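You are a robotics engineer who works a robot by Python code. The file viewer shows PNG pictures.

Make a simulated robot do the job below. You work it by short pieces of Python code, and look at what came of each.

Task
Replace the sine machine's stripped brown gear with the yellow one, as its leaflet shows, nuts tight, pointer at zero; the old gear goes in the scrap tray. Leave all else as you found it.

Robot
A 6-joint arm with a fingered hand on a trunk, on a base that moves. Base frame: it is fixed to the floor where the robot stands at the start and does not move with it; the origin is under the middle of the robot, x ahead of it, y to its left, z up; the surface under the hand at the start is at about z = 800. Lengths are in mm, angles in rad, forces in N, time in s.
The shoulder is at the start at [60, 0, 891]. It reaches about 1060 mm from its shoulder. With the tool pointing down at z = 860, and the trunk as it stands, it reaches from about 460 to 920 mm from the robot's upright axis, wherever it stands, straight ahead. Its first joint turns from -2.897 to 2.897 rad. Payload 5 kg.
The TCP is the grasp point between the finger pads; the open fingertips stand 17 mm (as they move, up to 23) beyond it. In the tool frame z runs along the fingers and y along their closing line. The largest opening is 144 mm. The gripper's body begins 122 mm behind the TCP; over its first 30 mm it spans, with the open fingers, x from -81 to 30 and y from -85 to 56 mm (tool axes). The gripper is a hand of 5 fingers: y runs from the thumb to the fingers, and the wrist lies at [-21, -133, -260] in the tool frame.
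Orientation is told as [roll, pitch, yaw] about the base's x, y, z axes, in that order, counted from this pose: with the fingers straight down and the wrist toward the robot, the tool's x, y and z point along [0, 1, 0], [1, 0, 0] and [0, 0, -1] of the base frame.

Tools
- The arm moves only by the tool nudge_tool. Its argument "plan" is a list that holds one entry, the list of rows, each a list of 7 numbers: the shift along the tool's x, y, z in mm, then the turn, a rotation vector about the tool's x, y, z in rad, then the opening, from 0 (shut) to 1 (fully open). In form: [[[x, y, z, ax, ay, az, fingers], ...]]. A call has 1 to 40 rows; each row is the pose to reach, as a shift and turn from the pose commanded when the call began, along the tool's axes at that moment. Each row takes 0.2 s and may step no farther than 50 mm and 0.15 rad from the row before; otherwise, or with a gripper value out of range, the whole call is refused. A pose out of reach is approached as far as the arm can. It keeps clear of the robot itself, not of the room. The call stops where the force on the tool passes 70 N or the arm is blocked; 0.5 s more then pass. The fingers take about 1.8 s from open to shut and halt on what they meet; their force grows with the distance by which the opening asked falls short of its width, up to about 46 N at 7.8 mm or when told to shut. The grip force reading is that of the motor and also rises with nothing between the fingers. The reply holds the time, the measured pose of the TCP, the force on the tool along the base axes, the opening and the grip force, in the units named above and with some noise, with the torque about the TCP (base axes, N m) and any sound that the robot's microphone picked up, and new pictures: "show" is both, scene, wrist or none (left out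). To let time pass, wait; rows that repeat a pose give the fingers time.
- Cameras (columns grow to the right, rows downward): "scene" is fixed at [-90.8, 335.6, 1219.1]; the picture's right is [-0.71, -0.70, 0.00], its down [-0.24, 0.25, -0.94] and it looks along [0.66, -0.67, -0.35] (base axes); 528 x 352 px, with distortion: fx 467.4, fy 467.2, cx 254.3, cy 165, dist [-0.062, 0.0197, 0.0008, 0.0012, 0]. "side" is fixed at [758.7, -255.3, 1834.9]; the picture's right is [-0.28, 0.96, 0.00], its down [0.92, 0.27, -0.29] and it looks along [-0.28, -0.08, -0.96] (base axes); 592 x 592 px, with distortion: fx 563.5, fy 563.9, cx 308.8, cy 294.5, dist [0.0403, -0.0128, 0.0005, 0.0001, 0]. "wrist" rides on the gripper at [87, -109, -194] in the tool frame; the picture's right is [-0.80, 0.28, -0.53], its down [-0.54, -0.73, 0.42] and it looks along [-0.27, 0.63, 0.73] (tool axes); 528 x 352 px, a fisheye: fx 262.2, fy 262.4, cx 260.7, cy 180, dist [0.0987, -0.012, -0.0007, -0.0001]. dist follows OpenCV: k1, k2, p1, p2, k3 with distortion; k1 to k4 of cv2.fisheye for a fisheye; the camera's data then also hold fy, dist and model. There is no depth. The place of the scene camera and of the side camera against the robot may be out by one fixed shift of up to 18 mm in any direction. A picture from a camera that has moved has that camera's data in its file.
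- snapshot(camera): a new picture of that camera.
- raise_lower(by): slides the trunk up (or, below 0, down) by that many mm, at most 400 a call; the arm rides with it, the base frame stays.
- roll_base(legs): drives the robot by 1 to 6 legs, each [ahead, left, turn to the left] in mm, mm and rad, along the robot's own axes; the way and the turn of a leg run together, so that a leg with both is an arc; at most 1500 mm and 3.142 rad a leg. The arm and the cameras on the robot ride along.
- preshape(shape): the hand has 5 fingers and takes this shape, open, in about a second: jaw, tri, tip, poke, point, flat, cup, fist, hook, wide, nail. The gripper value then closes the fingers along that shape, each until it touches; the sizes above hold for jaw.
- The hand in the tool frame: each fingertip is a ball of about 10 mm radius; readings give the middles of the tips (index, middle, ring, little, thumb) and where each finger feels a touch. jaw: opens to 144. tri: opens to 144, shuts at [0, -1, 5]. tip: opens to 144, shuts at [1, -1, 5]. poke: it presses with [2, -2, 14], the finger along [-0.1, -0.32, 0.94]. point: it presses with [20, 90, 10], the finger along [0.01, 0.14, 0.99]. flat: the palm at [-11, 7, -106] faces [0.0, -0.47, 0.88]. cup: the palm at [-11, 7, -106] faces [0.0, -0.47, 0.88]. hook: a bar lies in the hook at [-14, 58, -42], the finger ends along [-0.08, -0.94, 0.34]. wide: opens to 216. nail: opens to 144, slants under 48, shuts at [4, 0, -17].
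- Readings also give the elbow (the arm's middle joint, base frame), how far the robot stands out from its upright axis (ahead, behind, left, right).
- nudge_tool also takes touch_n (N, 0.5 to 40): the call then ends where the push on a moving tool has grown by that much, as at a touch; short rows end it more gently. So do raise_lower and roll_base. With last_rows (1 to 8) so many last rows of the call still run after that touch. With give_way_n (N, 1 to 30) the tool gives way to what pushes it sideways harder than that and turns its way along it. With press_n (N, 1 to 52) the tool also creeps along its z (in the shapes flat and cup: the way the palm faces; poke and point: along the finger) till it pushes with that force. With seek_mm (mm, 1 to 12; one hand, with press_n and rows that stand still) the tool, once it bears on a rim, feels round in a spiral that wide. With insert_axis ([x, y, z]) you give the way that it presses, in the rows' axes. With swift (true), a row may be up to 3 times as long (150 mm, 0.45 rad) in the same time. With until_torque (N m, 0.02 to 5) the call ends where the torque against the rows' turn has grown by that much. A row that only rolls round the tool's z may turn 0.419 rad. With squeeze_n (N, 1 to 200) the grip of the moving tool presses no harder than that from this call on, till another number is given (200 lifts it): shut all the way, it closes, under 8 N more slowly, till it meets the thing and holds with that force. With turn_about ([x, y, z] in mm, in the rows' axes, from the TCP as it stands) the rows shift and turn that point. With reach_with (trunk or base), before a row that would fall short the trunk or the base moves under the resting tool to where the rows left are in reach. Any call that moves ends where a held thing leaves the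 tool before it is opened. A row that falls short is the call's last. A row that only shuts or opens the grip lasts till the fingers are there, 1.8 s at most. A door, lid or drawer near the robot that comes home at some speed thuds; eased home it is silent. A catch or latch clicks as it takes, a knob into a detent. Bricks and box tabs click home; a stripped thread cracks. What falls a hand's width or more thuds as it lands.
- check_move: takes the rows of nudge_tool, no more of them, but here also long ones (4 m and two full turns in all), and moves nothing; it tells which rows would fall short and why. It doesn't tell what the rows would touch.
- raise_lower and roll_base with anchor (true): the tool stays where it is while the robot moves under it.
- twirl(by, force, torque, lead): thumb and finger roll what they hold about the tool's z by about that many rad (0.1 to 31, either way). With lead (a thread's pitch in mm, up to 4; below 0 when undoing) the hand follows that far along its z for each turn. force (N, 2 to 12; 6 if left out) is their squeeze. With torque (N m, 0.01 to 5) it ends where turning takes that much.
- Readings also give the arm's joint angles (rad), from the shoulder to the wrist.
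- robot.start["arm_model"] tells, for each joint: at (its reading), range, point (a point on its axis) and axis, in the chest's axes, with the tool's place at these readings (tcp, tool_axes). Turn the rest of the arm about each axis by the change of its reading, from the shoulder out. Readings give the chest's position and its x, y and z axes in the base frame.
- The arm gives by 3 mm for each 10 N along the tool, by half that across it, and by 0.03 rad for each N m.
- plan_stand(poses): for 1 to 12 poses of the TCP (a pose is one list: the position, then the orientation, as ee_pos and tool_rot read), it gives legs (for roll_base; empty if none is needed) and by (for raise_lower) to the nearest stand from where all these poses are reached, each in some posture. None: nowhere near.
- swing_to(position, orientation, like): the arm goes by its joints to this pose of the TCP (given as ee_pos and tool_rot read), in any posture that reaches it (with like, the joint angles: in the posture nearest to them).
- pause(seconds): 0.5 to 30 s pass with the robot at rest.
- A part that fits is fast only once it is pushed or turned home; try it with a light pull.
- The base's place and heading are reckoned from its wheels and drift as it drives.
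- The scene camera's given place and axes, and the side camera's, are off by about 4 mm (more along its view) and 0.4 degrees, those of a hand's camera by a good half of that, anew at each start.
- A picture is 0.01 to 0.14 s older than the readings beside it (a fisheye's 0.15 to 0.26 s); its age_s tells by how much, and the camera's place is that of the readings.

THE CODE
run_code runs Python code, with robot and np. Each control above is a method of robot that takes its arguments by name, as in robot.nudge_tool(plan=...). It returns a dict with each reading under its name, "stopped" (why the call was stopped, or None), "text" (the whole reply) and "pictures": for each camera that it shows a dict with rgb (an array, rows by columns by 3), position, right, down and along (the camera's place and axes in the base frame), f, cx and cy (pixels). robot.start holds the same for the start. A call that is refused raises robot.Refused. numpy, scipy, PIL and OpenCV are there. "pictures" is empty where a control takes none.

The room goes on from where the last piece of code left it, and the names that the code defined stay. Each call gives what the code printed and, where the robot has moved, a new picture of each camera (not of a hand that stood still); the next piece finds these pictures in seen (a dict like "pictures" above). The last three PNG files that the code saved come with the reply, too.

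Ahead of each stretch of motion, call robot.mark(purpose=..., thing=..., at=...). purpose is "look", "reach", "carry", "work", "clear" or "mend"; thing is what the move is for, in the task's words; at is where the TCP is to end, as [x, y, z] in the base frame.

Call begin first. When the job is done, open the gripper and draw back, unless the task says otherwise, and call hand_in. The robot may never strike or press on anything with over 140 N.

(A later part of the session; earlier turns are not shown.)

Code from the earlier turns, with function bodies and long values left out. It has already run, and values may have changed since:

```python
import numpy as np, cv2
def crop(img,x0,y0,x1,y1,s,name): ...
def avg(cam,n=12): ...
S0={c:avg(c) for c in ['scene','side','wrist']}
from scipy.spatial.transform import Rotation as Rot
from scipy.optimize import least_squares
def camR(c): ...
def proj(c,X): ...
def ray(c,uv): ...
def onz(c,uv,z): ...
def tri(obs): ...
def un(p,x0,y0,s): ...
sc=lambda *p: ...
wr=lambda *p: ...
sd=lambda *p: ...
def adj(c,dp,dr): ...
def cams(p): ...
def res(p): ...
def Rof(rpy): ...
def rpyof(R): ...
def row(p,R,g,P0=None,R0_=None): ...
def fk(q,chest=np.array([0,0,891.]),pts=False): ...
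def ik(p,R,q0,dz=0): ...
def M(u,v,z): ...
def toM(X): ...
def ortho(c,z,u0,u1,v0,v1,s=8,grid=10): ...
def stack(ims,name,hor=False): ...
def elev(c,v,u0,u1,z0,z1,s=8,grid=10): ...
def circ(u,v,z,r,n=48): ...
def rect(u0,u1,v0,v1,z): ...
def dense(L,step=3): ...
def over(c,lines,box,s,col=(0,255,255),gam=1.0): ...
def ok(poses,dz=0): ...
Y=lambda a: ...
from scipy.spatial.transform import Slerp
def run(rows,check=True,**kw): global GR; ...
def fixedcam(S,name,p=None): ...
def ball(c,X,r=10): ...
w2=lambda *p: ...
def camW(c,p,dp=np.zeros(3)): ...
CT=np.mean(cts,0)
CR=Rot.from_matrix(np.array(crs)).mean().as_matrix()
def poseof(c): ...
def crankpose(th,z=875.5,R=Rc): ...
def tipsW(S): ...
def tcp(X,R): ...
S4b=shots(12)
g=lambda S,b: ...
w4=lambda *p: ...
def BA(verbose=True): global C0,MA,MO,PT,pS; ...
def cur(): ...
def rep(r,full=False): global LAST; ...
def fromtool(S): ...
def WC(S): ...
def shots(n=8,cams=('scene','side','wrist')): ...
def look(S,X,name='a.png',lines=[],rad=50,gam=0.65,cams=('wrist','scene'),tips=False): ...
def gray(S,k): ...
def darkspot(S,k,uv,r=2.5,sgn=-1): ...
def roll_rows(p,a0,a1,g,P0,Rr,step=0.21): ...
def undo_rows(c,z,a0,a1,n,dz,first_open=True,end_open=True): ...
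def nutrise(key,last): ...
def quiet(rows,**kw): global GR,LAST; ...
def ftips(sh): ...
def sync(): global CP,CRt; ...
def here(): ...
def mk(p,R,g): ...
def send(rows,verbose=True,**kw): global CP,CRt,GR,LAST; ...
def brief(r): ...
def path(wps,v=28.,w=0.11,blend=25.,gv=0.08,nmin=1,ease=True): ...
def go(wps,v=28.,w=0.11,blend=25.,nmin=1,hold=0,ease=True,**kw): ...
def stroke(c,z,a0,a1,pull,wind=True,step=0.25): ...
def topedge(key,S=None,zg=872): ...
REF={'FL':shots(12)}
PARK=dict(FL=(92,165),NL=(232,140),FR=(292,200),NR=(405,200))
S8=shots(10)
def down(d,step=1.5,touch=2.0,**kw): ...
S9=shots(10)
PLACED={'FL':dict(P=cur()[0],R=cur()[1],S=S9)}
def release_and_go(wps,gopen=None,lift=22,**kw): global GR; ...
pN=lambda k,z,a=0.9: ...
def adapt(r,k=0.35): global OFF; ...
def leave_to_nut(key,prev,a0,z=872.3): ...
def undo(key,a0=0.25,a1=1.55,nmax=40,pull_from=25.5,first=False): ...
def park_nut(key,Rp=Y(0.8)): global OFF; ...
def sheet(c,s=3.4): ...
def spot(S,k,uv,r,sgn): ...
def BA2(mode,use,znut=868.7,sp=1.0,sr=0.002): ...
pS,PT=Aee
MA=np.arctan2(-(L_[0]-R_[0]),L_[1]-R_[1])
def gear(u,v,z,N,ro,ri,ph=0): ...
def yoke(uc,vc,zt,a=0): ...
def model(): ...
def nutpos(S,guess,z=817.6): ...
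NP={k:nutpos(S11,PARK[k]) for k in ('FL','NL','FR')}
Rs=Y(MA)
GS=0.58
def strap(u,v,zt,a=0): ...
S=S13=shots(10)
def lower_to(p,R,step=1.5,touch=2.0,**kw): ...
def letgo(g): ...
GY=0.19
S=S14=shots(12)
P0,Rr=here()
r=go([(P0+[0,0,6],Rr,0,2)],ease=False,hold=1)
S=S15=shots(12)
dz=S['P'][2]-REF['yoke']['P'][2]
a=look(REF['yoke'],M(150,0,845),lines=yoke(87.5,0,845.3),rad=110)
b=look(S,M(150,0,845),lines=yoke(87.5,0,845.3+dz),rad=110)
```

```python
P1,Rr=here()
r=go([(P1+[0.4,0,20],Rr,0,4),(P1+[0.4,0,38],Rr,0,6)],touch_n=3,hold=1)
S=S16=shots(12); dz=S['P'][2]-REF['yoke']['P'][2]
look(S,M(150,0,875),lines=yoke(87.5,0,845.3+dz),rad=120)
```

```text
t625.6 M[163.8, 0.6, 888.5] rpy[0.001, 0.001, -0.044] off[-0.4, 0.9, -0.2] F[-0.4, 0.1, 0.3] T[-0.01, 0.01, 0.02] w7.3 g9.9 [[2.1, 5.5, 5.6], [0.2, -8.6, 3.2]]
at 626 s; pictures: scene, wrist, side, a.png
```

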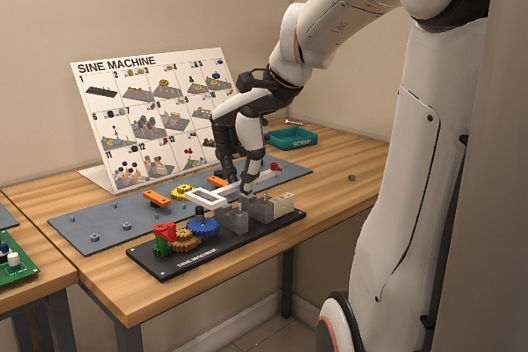

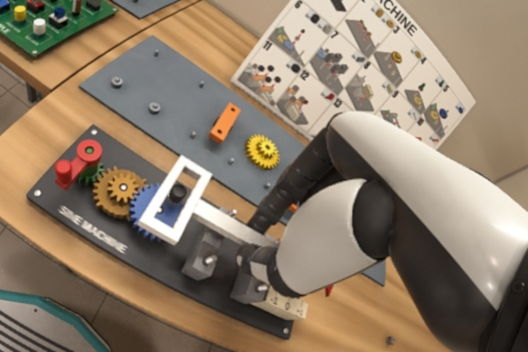

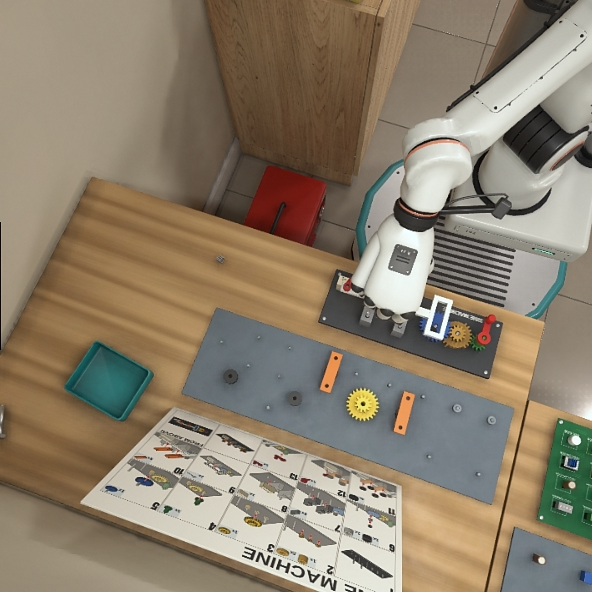

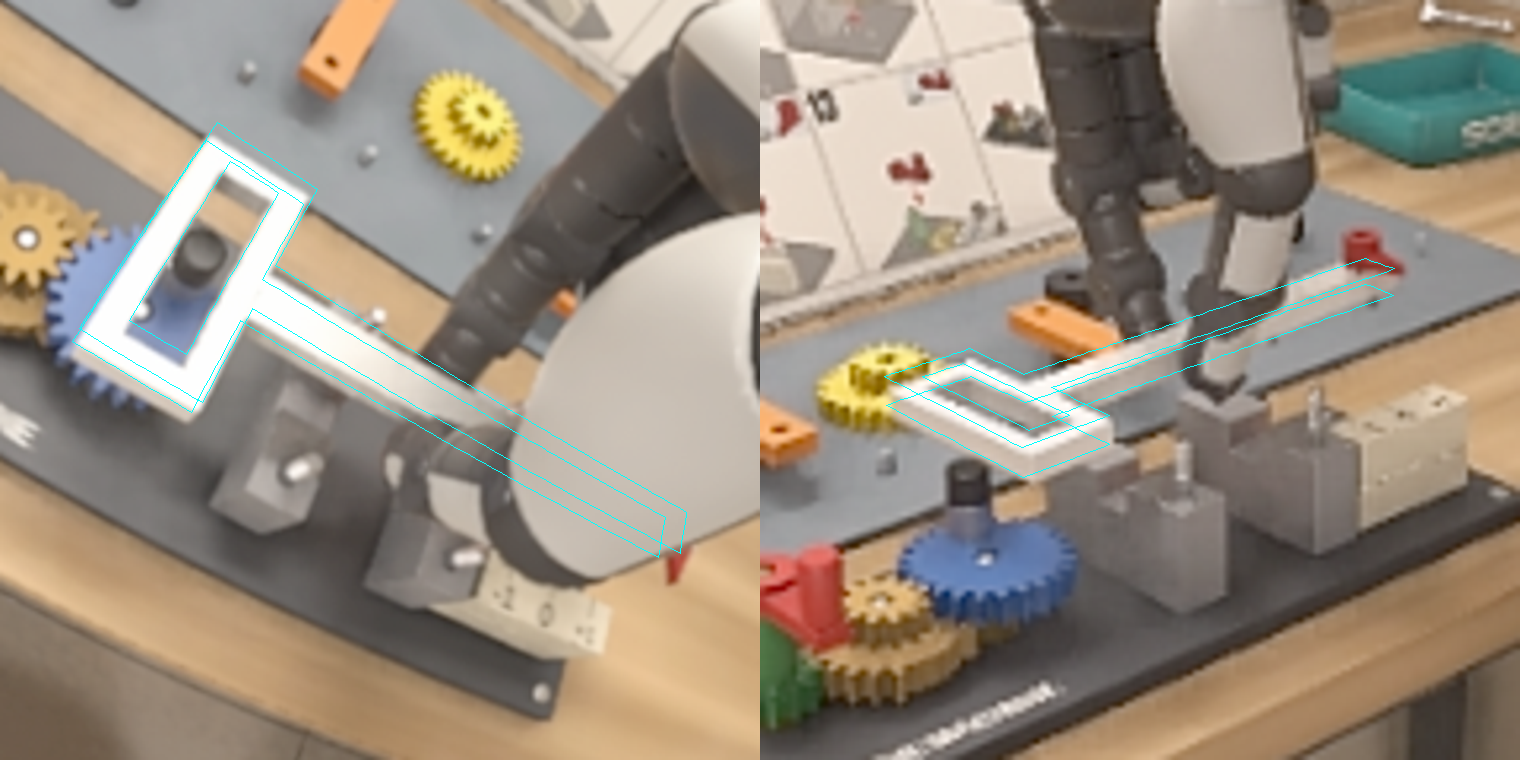

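```python
NP['NR']=nutpos(S14,PARK['NR']); print(NP)
vy=(NP['FR'][1]+NP['NR'][1])/2+0.3
r=go([(M(190,35,897),Rs,0,14),(M(346,vy+2,885),Rs,0,22),(M(346,vy+2,840),Rs,0,12)],blend=25,hold=1); adapt(r,0.5)
S=S17=shots(12); m=toM(S['P'])
look(S,M(330,vy,830),lines=yoke(m[0]-77,m[1]-2,m[2]+0.4)+[circ(*NP[k],818.3,13) for k in('FR','NR')],rad=120,cams=('wrist','scene','side'))
```

```text
{'FL': array([ 93.05, 166.07]), 'NL': array([235.42, 138.67]), 'FR': array([282.05, 202.46]), 'NR': array([402.41, 203.27])}
t630.7 M[346.7, 205.9, 841.1] rpy[0.001, 0.003, -0.044] off[1.0, -0.8, 1.4] F[-0.5, 0.2, 0.4] T[-0.04, 0.0, 0.0] w7.7 g10.0 [[0.2, 4.7, 5.3], [0.9, -8.5, 3.6]]
at 631 s; pictures: scene, wrist, side, a.png
```

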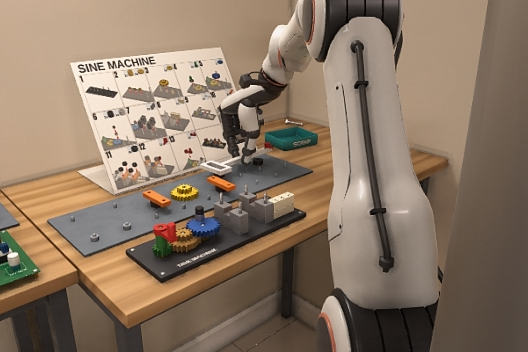

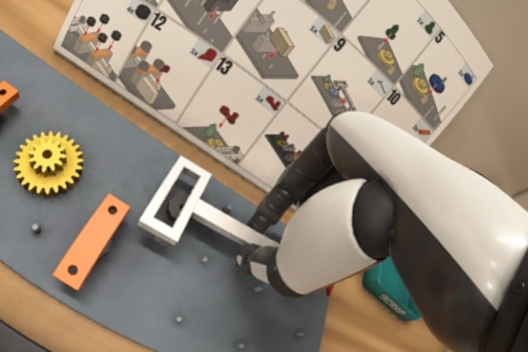

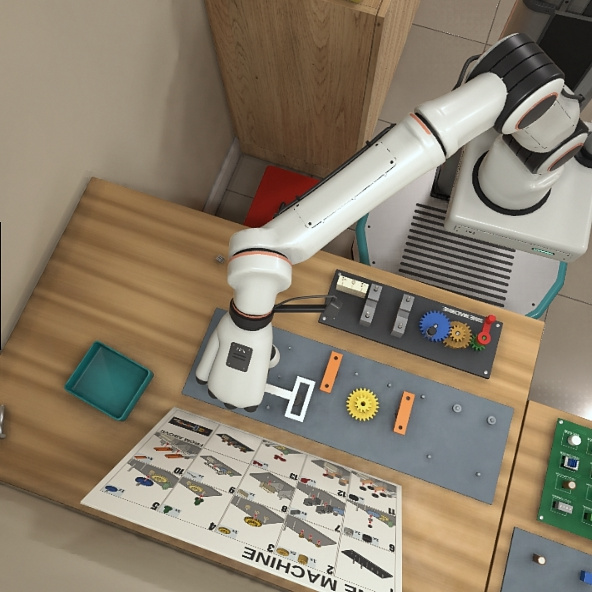

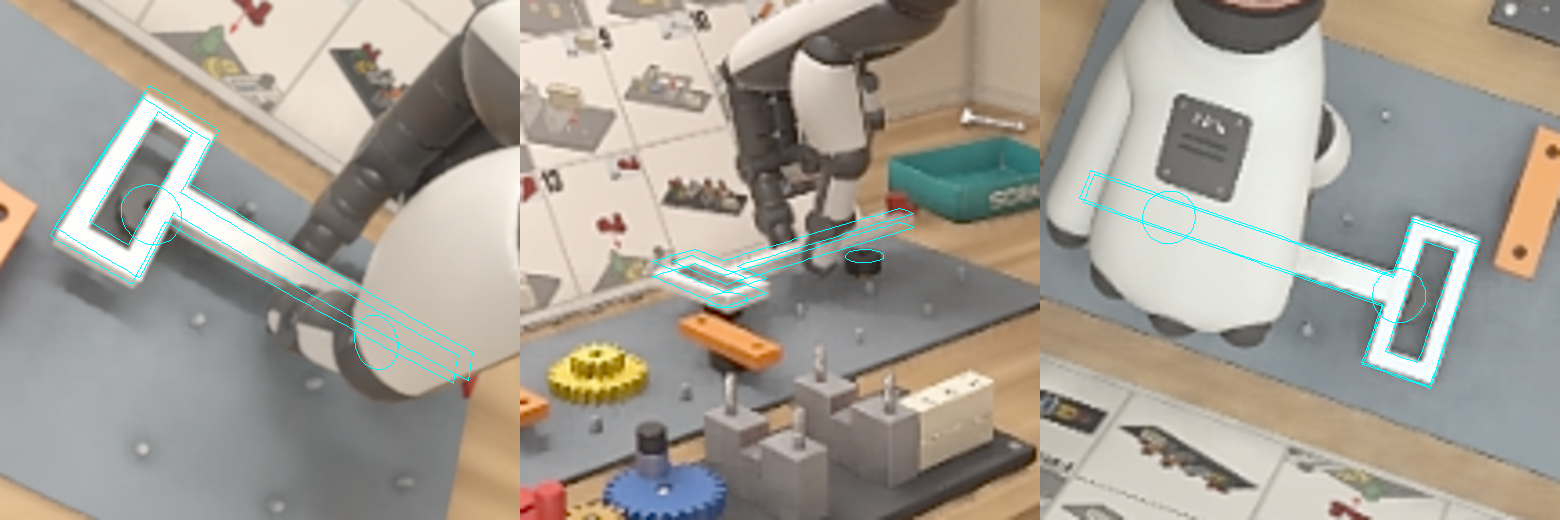

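```python
P0,Rr=here()
r=lower_to(M(345.5,vy+2,822),Rs,touch=2.5)
PLACED['yoke']=dict(P=cur()[0],R=cur()[1],S=shots(8))
S=PLACED['yoke']['S']; m=toM(S['P'])
look(S,M(330,vy,830),lines=yoke(m[0]-77,m[1]-2,828.3),rad=120,name='b.png')
assert r['stopped'] and m[2]<831
robot.mark(purpose='clear',thing='yoke',at=(here()[0]+[0,0,30]).tolist())
letgo(GY); S=PLACED['yoke']['S2']=shots(8)
look(S,M(330,vy,830),lines=yoke(m[0]-77,m[1]-2,828.3),rad=120)
ortho(fixedcam(S,'side'),834.5,-30,130,-45,45,9).save('c.png')
```

```text
t633.2 M[344.5, 204.3, 830.5] rpy[0.001, 0.003, -0.044] off[-0.2, 0.5, 1.1] F[0.1, 0.3, 1.4] T[-0.03, 0.03, 0.0] w7.7 g10.4 [[0.6, 4.8, 5.7], [1.3, -9.0, 4.2]]  stopped in row 10: the force on the tool changed by as much as was asked; the commanded po
t635.5 M[345.5, 204.9, 830.2] rpy[0.001, 0.003, -0.044] off[0.4, -0.6, 0.8] F[-0.4, 0.5, 0.5] T[0.0, 0.01, 0.0] w25.7 g0.1  {'mean force': [0.05, -0.21, 0.03]}
at 635 s; pictures: scene, wrist, side, b.png, a.png, c.png
```

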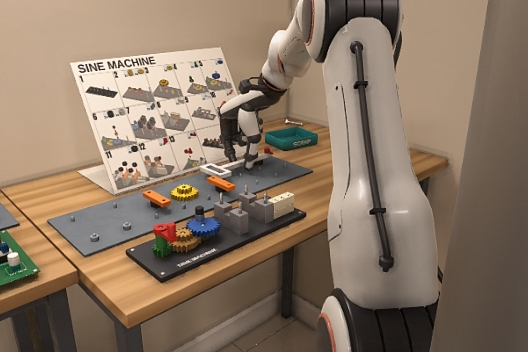

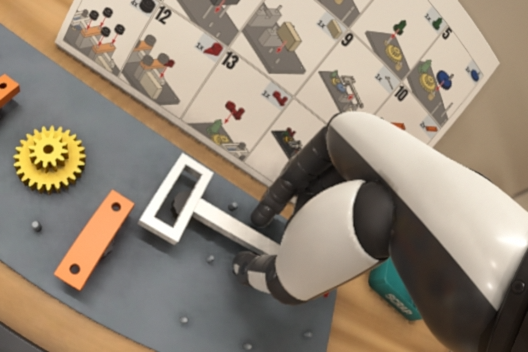

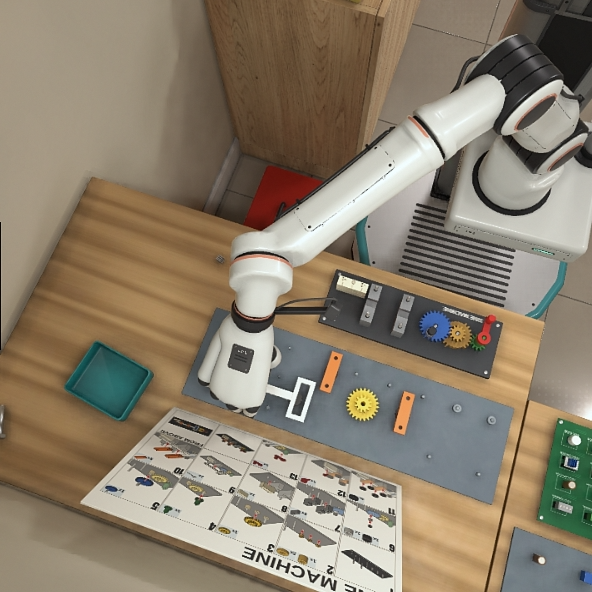

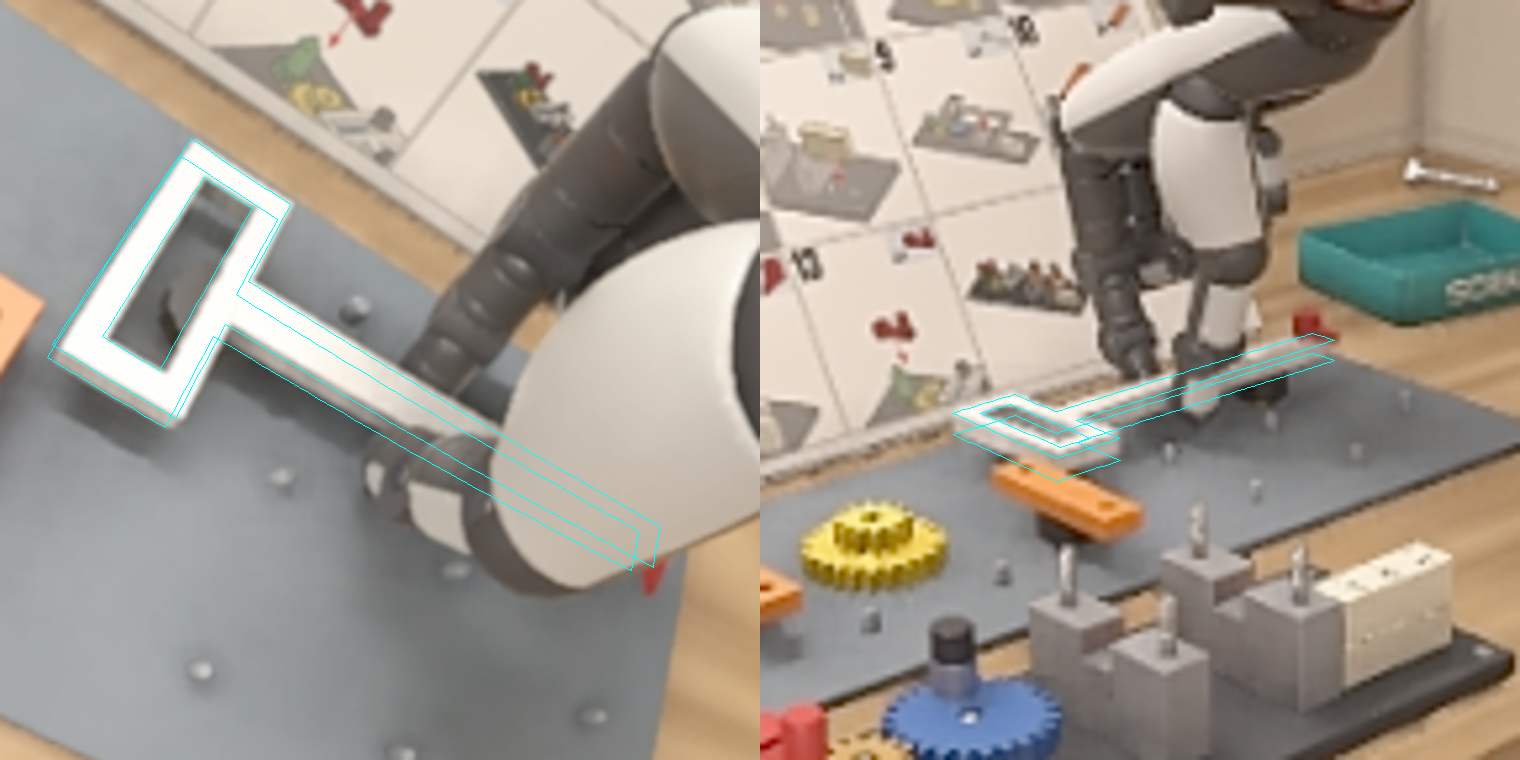

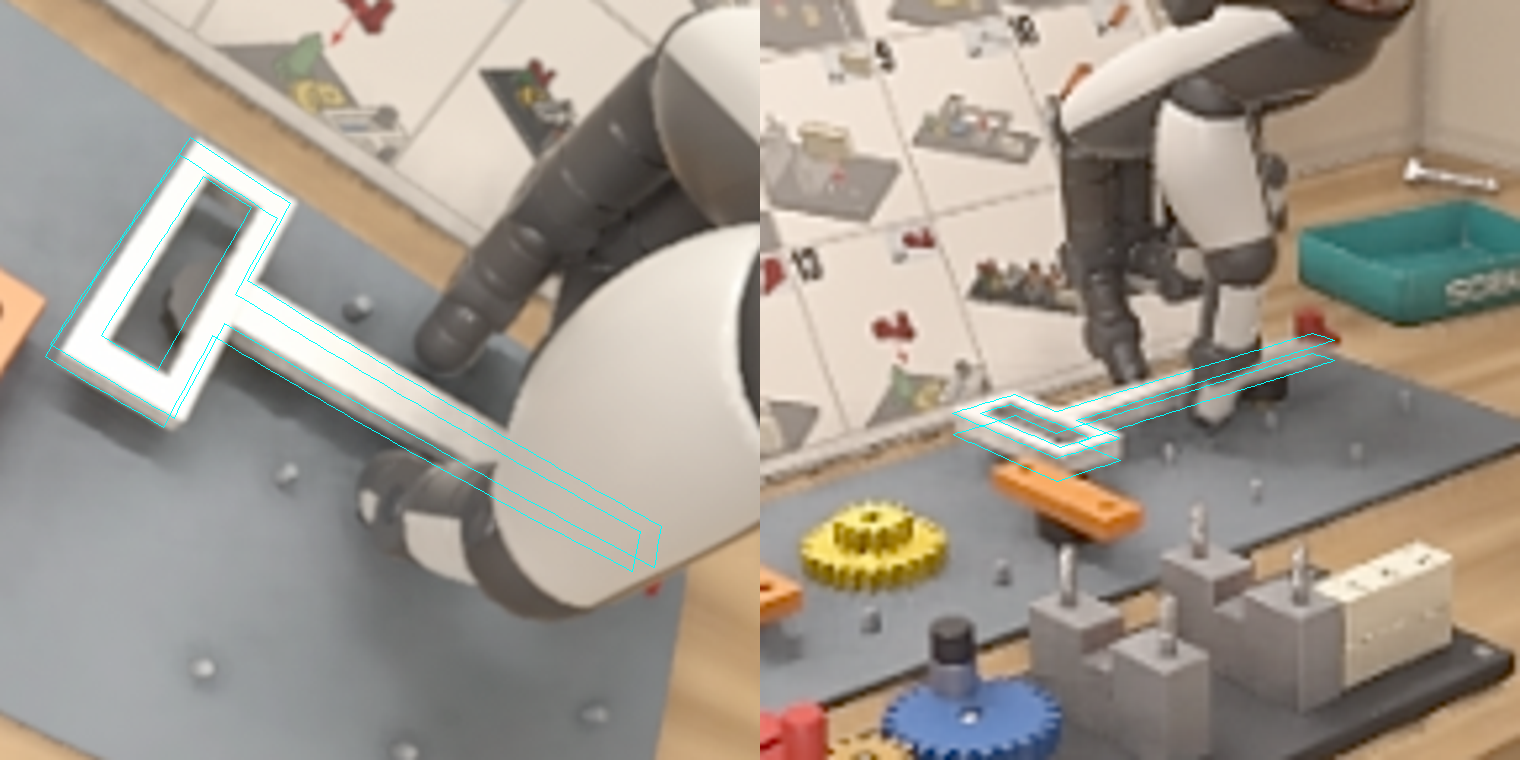

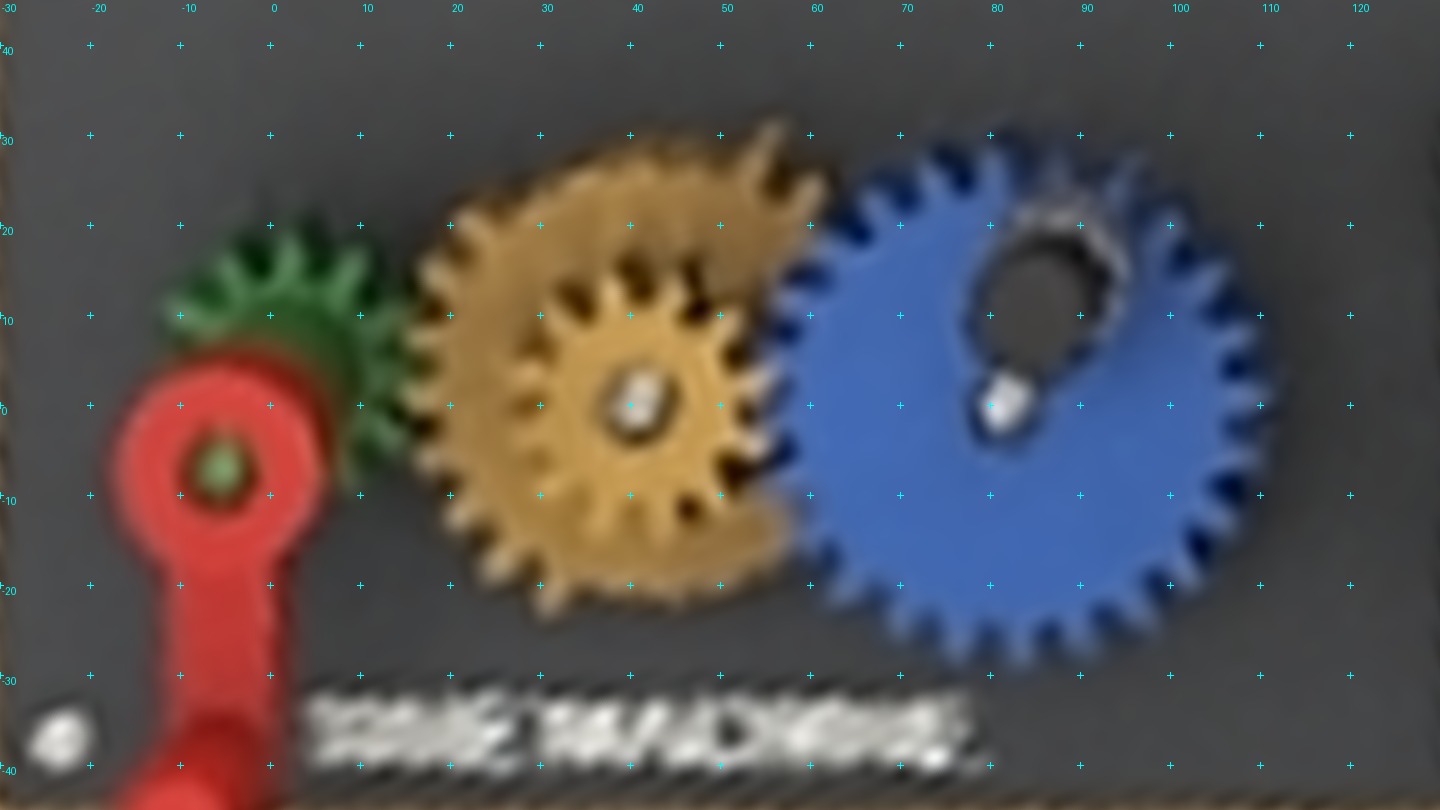

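```python
S18=shots(12)
def chan(rgb,kind):
    f=rgb.astype(np.float32); R_,G_,B_=f[...,0],f[...,1],f[...,2]
    return {'blue':B_-R_,'yellow':(R_+G_)/2-B_,'green':G_-(R_+B_)/2,'gray':f.mean(2),'orange':R_-B_,'red':R_-G_,'R':R_,'G':G_,'B':B_}[kind]
def ring(c,u,v,z,r0,r1,kind,n=720):
    g=chan(c['rgb'],kind); t=np.arange(n)*2*np.pi/n; p=0
    for r in np.linspace(r0,r1,4):
        uv=proj(c,M(u+r*np.cos(t),v+r*np.sin(t),np.full(n,float(z)))).astype(np.float32); p=p+cv2.remap(g,uv[:,:1],uv[:,1:],cv2.INTER_CUBIC).ravel()/4
    return t,p
def phase(c,u,v,z,N,r0,r1,kind,arcs):
    t,p=ring(c,u,v,z,r0,r1,kind); o=[]
    for a0,a1 in arcs:
        d=(np.degrees(t)-a0)%360; m=d<(a1-a0); w=np.sin(np.pi*d/(a1-a0))**2*m; q=p-(p*w).sum()/w.sum(); z_=(q*w*np.exp(1j*N*t)).sum()/w.sum()
        o.append((round(float(np.degrees(np.angle(z_))/N%(360/N)),1),round(float(abs(z_)),1)))
    return o
c=fixedcam(S18,'side'); print('blue',phase(c,81.6,0,834.3,24,25,27.5,'B',[(-60,30),(-120,-30),(90,150),(0,90)]))
print('blue wrist',phase(WC(S9),81.6,0,834.3,24,25,27.5,'blue',[(140,220)]))
c=WC(S); 
Sx=PLACED['sL']['S2']
def collar(u,v,z0,z1,z2,r=7.7,rp=2.7): return [circ(u,v,z0,r),circ(u,v,z1,r),circ(u,v,z1,rp),circ(u,v,z2,rp*0.7)]
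COL=(4.3,124.7)
L=collar(*COL,804.7,811.5,814.5)
a=look(S18,M(*COL,810),lines=L,rad=22,cams=('scene','side'),gam=0.9); b=look(Sx,M(*COL,810),lines=L,rad=20,cams=('wrist',),gam=0.9); d=look(S9,M(*COL,810),lines=L,rad=20,cams=('wrist',),gam=0.9)
stack([a,stack([b,d],'a.png',True)],'a.png').resize((1200,1200)).save('a.png')
```

```text
blue [(2.1, 19.6), (3.1, 15.4), (3.1, 19.6), (2.0, 14.7)]
blue wrist [(10.8, 36.4)]
at 635 s; pictures: a.png
```

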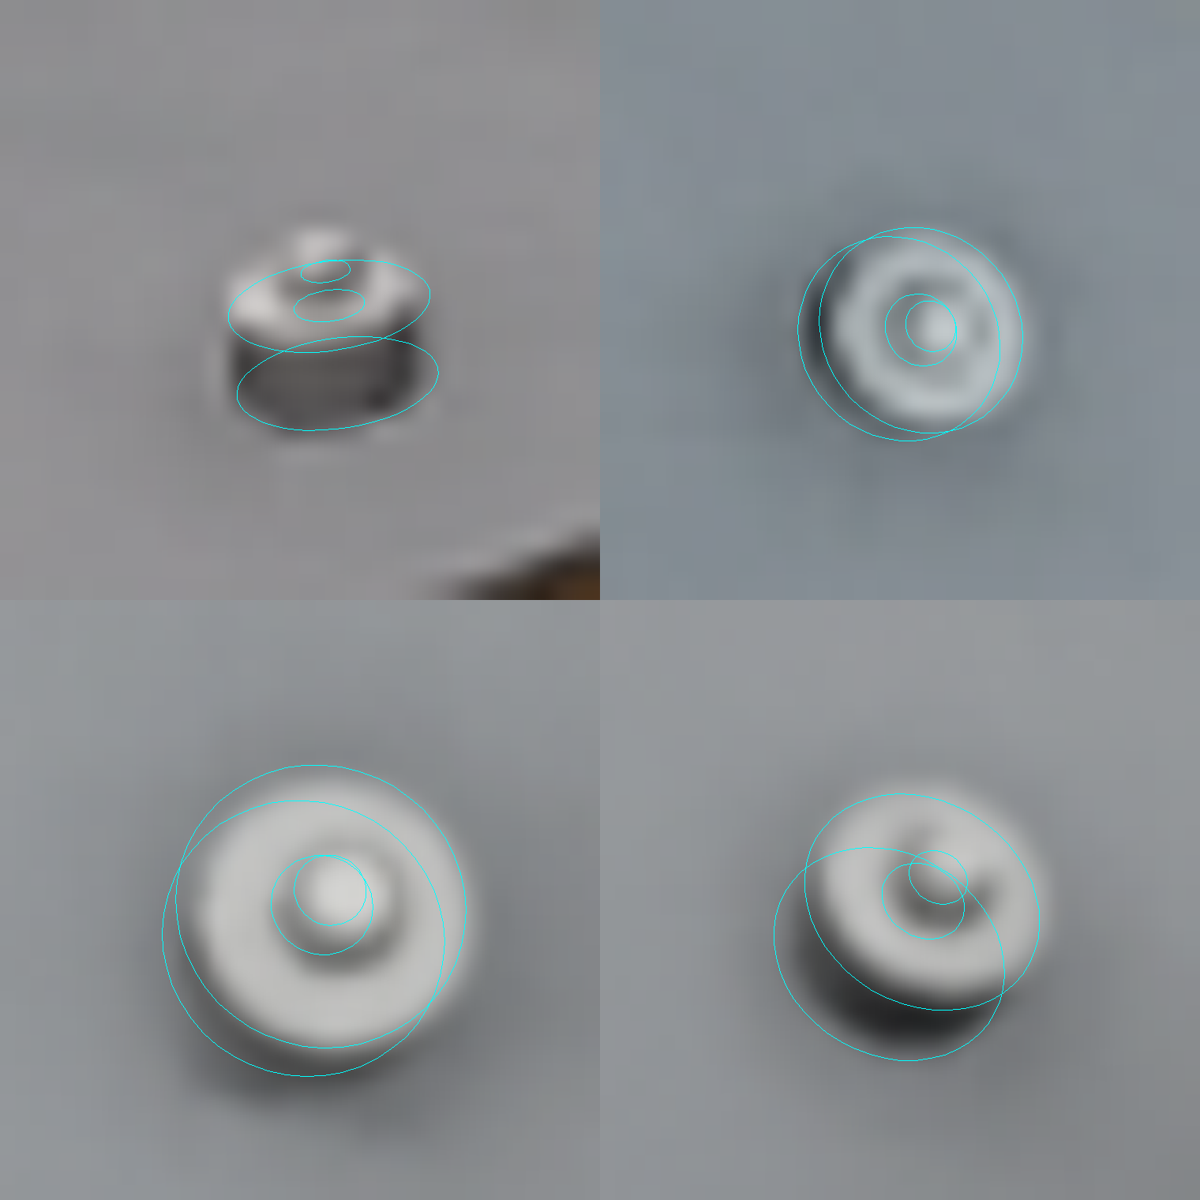

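```python
COL=(4.3,125.1); AX3=(81.7,0.0); AX2=(40.6,0.0)
Rb=Y(np.radians(25.1)+MA); GB=0.47
PB=np.array([0.2,-1.4,0])
OFF=np.array([0.2,-0.1,0.4])
P0,Rr=here(); tgt=M(*AX3,836)-Rb@PB
robot.mark(purpose='reach',thing='blue wheel',at=tgt.tolist())
r=go([(P0+[0,0,30],Rr,GY,12),(M(300,165,895),Y(0.05),0.25),(M(130,35,910),Y(0.33),GB),(tgt+[0,0,55],Rb,GB,20),(tgt+[0,0,22],Rb,GB,12)],blend=18,hold=2); adapt(r,0.5)
S=S19=shots(12); print(r['fingertips'])
look(S,M(*AX3,840),lines=[gear(*AX3,834.3,24,28.6,24,np.radians(2.6)),circ(*AX3,834.3,3.3)],rad=75,tips=True)
```

```text
t641.0 M[81.0, 0.9, 858.9] rpy[0.002, 0.002, 0.39] off[-0.3, 0.2, 1.3] F[-0.2, 0.4, 0.6] T[-0.02, -0.01, 0.02] w65.7 g0.0  {'mean force': [0.28, 0.0, 0.05]} 
[[-0.4, 43.0, 5.9], [-12.9, -5.4, -66.7], [-34.8, -9.4, -78.7], [-51.6, -11.0, -87.5], [0.0, -44.8, 4.1]]
at 641 s; pictures: scene, wrist, side, a.png
```

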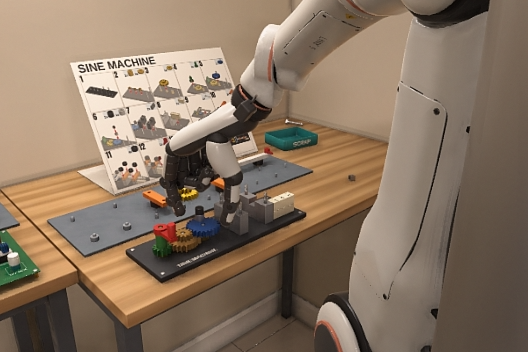

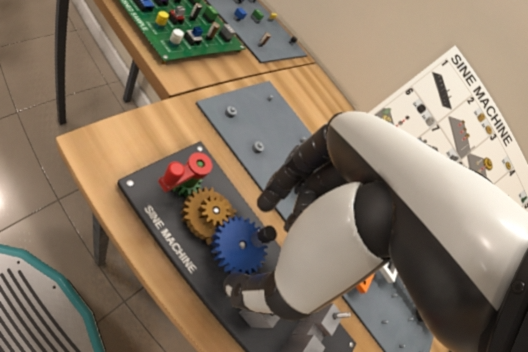

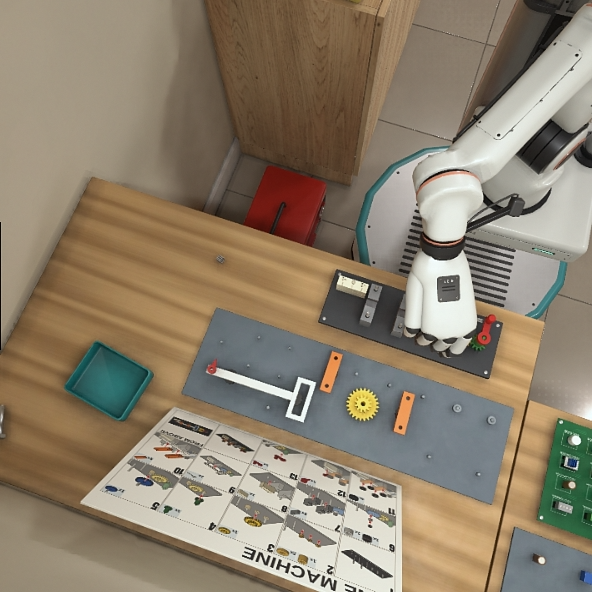

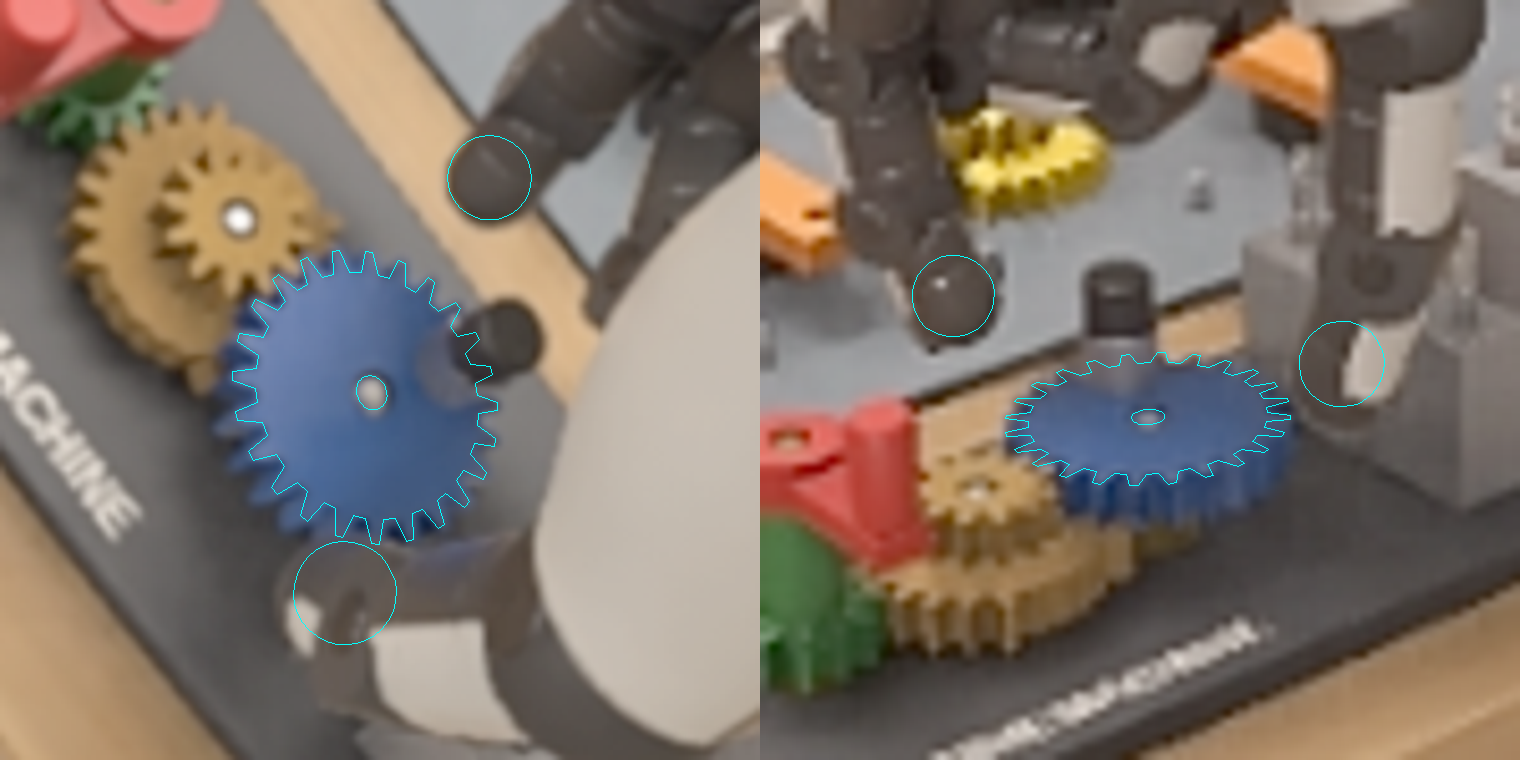

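```python
r=go([(tgt,Rb,GB)],v=6,touch_n=3); assert not r['stopped']
P0,Rr=here(); r=send([mk(P0,Rr,0)]*2,squeeze_n=10); print(r['fingertips'])
REF['blue']=S=shots(12)
a=look(S,M(*AX3,834),lines=[gear(*AX3,834.3,24,28.6,24,np.radians(2.6)),circ(*AX3,834.3,3.3)],rad=65)
assert 45<r['width']<58
robot.mark(purpose='carry',thing='blue wheel',at=M(*COL,823.5).tolist())
r=go([(P0+[0,0,20],Rr,0,3)],touch_n=4,hold=1)
S=S20=shots(12); d=toM(S['P'])-toM(REF['blue']['P'])
b=look(S,M(*AX3,844),lines=[gear(AX3[0]+d[0],d[1],834.3+d[2],24,28.6,24,np.radians(2.6)),circ(AX3[0]+d[0],d[1],834.3+d[2],3.3)],rad=65)
stack([a,b],'a.png').resize((1400,1400)).save('a.png')
```

```text
t642.5 M[81.7, 1.2, 835.0] rpy[0.002, 0.002, 0.39] off[-0.2, -0.4, -0.2] F[-0.7, 0.2, 0.4] T[-0.01, 0.01, -0.01] w65.7 g0.0   
t644.0 M[81.3, 0.7, 835.2] rpy[0.002, 0.002, 0.389] off[-0.7, 0.0, -0.0] F[-1.6, 1.2, 0.3] T[0.03, 0.02, -0.01] w51.7 g10.6 [[-1.0, 26.7, 6.2], [-0.1, -29.7, 4.2]] {'mean force': [-0.56, -0.16, -0.03]} 
[[0.6, 34.1, 5.8], [-12.2, -6.2, -72.5], [-35.2, -10.1, -83.0], [-49.8, -10.9, -93.1], [0.8, -39.2, 4.3]]
t646.2 M[81.1, 1.7, 854.5] rpy[0.002, 0.002, 0.39] off[0.3, 0.2, -0.7] F[-0.6, 0.8, 0.2] T[0.01, 0.0, 0.0] w50.1 g10.2 [[-0.1, 28.0, 6.3], [-0.4, -29.5, 5.0]]
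at 646 s; pictures: scene, wrist, side, a.png
```

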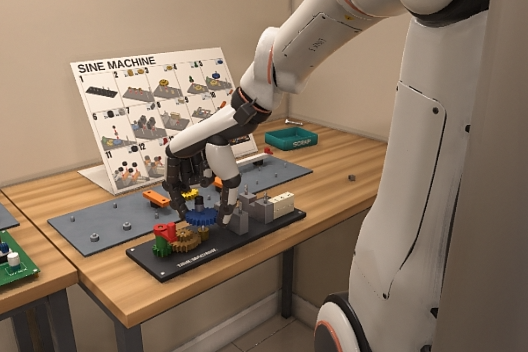

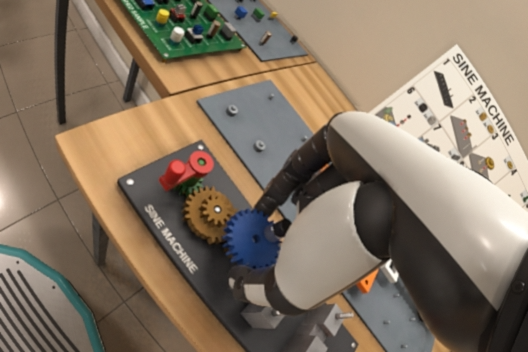

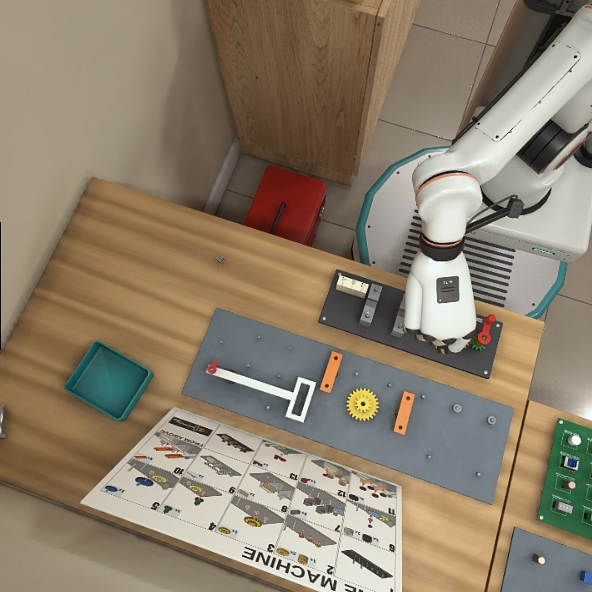

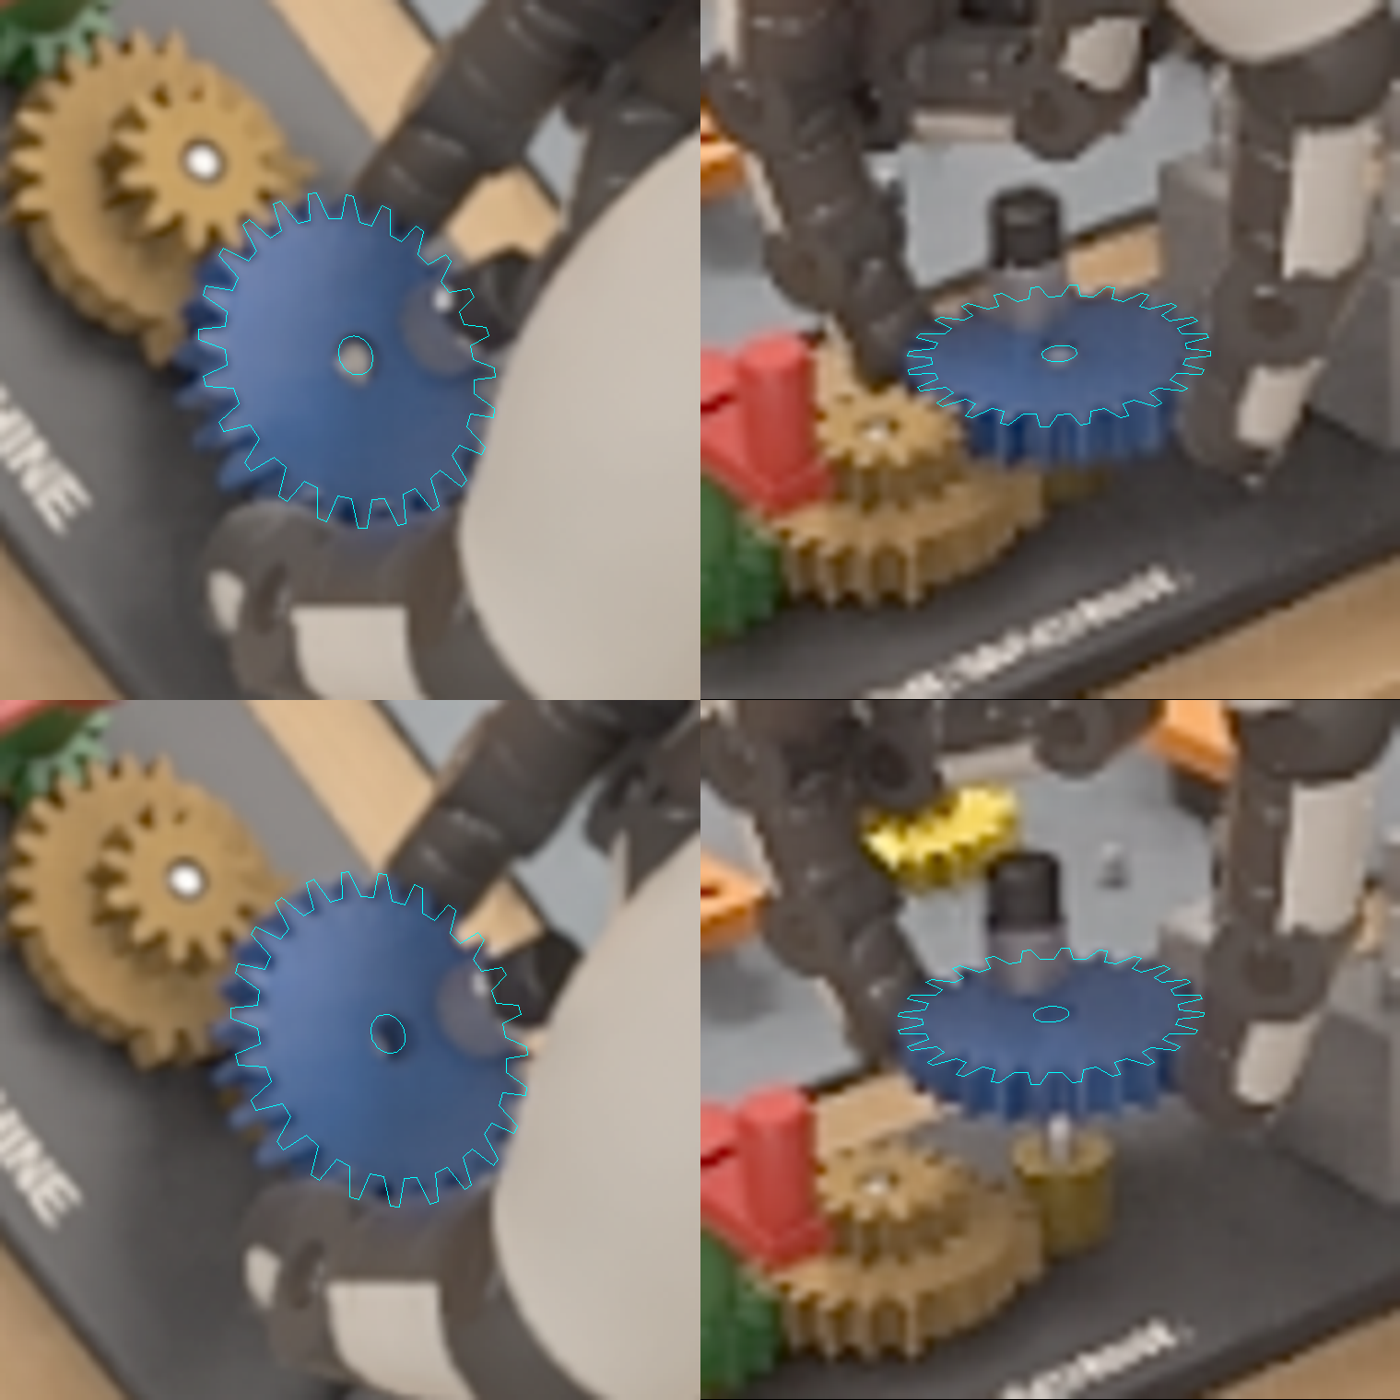

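```python
def refine(S,feats,sp=0.8,sr=0.0015,verbose=True):
    """tool pose from the mean of both readings, then from fixed points in the wrist picture"""
    Pk,Rk=poseof(S['wrist']); P=0.65*S['P']+0.35*(Pk+[0.5,-0.1,-0.8]); R=Slerp([0,1],Rot.from_matrix([S['R'],Rk]))(0.5).as_matrix()
    def cam(x): return WC(dict(wrist=S['wrist'],P=P+x[:3],R=Rot.from_rotvec(x[3:]).as_matrix()@R))
    c=cam(np.zeros(6)); ob=[]
    for k in feats:
        X,r_,sg=FP[k]; uv=proj(c,X)[0]; q=spot(S,'wrist',uv,max(1.5,r_*262/np.linalg.norm(X-c['position'])),sg)
        if q and q[1]>5: ob.append((k,X,q[0]))
    if not ob: print('no features'); S['Pr'],S['Rr']=P,R; return
    Xs=np.array([o[1] for o in ob]); U=np.array([o[2] for o in ob])
    s=least_squares(lambda x:np.r_[((proj(cam(x),Xs)-U)/0.3).ravel(),x[:3]/sp,x[3:]/sr],np.zeros(6),loss='soft_l1',f_scale=1.5,x_scale=[1,1,1,.003,.003,.003])
    S['Pr'],S['Rr']=P+s.x[:3],Rot.from_rotvec(s.x[3:]).as_matrix()@R
    if verbose: print('refined',toM(S['Pr']).round(2),'vs ee',(toM(S['Pr'])-toM(S['P'])).round(2),{o[0]:e.round(1).tolist() for o,e in zip(ob,proj(cam(s.x),Xs)-U)})
def WC(S):
    P,R=(S['Pr'],S['Rr']) if 'Pr' in S else (S['P'],S['R'])
    c=dict(S['wrist']); c['position']=P+R@CT; c['right'],c['down'],c['along']=CR@R.T; return camW(c,pS)
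def tipsW(S): return [S.get('Pr',S['P'])+S.get('Rr',S['R'])@S['tips'][i] for i in (0,4)]
FP={k:(PT[k],2.5,1) for k in('scrFL','scrNL','scrFR','scrNR','axle2','axle3','peg3','peg4','peg5')}; FP['yellow']=(PT['yellow'],2.5,-1)
# more fixed points on the mat, from the views so far
for k,g in dict(col1=(-57,124.8,816),col2=(4.3,125.1,816),pegA=(-55.5,220,813),pegB=(30,220,813)).items():
    X=M(*g); ob=[]
    for S in (S8,S9,S13,S14,S16,S19,PLACED['sL']['S2'],PLACED['sR']['S2'],S4b):
        c=WC(S); q=spot(S,'wrist',proj(c,X)[0],max(1.5,2*262/np.linalg.norm(X-c['position'])),1)
        if q and q[1]>3: ob.append((c,q[0]))
    c=fixedcam(S0,'side'); q=spot(S0,'side',proj(c,X)[0],1.5,1); ob.append((c,q[0]))
    X,e=tri(ob); print(k,toM(X),len(ob),np.round(np.abs(e).max(),1)); FP[k]=(X,2.0,1)
refine(REF['blue'],['scrFL','scrNL','axle2','col1','col2','pegA']); S=REF['blue']
HB=S['Rr'].T@(M(*AX3,825)-S['Pr']); print('wheel bottom centre in tool',HB)
tg=M(*COL,820.5)-Rb@HB
r=go([(M(70,22,866),Rb,0,14),(tg+[0,0,32],Rb,0,20),(tg,Rb,0,9)],blend=14,hold=2)
S=S21=shots(12); refine(S,['scrFL','scrNL','axle2','col1','pegA','pegB','peg3']); m=toM(S['Pr']+S['Rr']@HB); print('wheel',m)
look(S,M(*COL,822),lines=[gear(m[0],m[1],m[2]+9.3,24,28.6,24,np.radians(2.6)),circ(m[0],m[1],m[2]+9.3,3.3)]+collar(*COL,804.7,812.3,816.5,7.2,3),rad=65)
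```

```text
col1 [-56.76 125.61 816.44] 4 2.4
Traceback (most recent call last):
  File "code56", line 26, in <module>
    c=fixedcam(S0,'side'); q=spot(S0,'side',proj(c,X)[0],1.5,1); ob.append((c,q[0]))
                                                                              ~^^^
TypeError: 'NoneType' object is not subscriptable
at 646 s; pictures: none, as the robot has not moved
```

```python
for k,g in dict(col1=(-57,125,813,6),col2=(4.3,125.1,813,6),pegA=(-55.5,220,813,2),pegB=(30,220,813,2)).items():
    X=M(*g[:3]); ob=[]
    for S in (S8,S9,S13,S14,S16,S19,PLACED['sL']['S2'],PLACED['sR']['S2'],S4b):
        c=WC(S); q=spot(S,'wrist',proj(c,X)[0],max(1.5,g[3]*262/np.linalg.norm(X-c['position'])),1)
        if q and q[1]>3: ob.append((c,q[0]))
    if len(ob)>2:
        X,e=tri(ob); print(k,toM(X),len(ob),np.round(np.abs(e).max(),1)); FP[k]=(X,g[3],1)
refine(REF['blue'],['scrFL','scrNL','axle2']); S=REF['blue']
HB=S['Rr'].T@(M(*AX3,825)-S['Pr']); print('wheel bottom centre in tool',HB)
tg=M(*COL,820.5)-Rb@HB
r=go([(M(70,22,866),Rb,0,14),(tg+[0,0,32],Rb,0,20),(tg,Rb,0,9)],blend=14,hold=2)
S=S21=shots(12); refine(S,['scrFL','scrNL','axle2']); m=toM(S['Pr']+S['Rr']@HB); print('wheel',m)
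look(S,M(*COL,822),lines=[gear(m[0],m[1],m[2]+9.3,24,28.6,24,np.radians(2.6)),circ(m[0],m[1],m[2]+9.3,3.3)]+collar(*COL,804.7,812.3,816.5,7.2,3),rad=65)
```

```text
pegA [-57.65 219.51 814.43] 9 0.8
pegB [ 29.14 219.09 814.67] 8 0.9
refined [ 81.23   1.09 834.94] vs ee [-0.08  0.39 -0.26] {'scrFL': [0.8, 0.5], 'scrNL': [-0.1, 0.0], 'axle2': [-0.2, -0.2]}
wheel bottom centre in tool [ 0.01 -1.18  9.94]
t649.5 M[3.8, 126.3, 828.5] rpy[0.002, 0.002, 0.39] off[0.1, 0.0, -1.2] F[0.9, 0.4, -0.8] T[-0.02, -0.03, 0.0] w50.1 g9.9 [[0.2, 27.6, 5.2], [-0.7, -30.0, 4.8]] {'mean force': [-0.03, -0.32, -0.34]} 
refined [  4.48 126.79 828.57] vs ee [0.67 0.53 0.07] {'scrFL': [0.0, 0.0]}
wheel [  4.97 125.69 818.63]
at 650 s; pictures: scene, wrist, side, a.png
```

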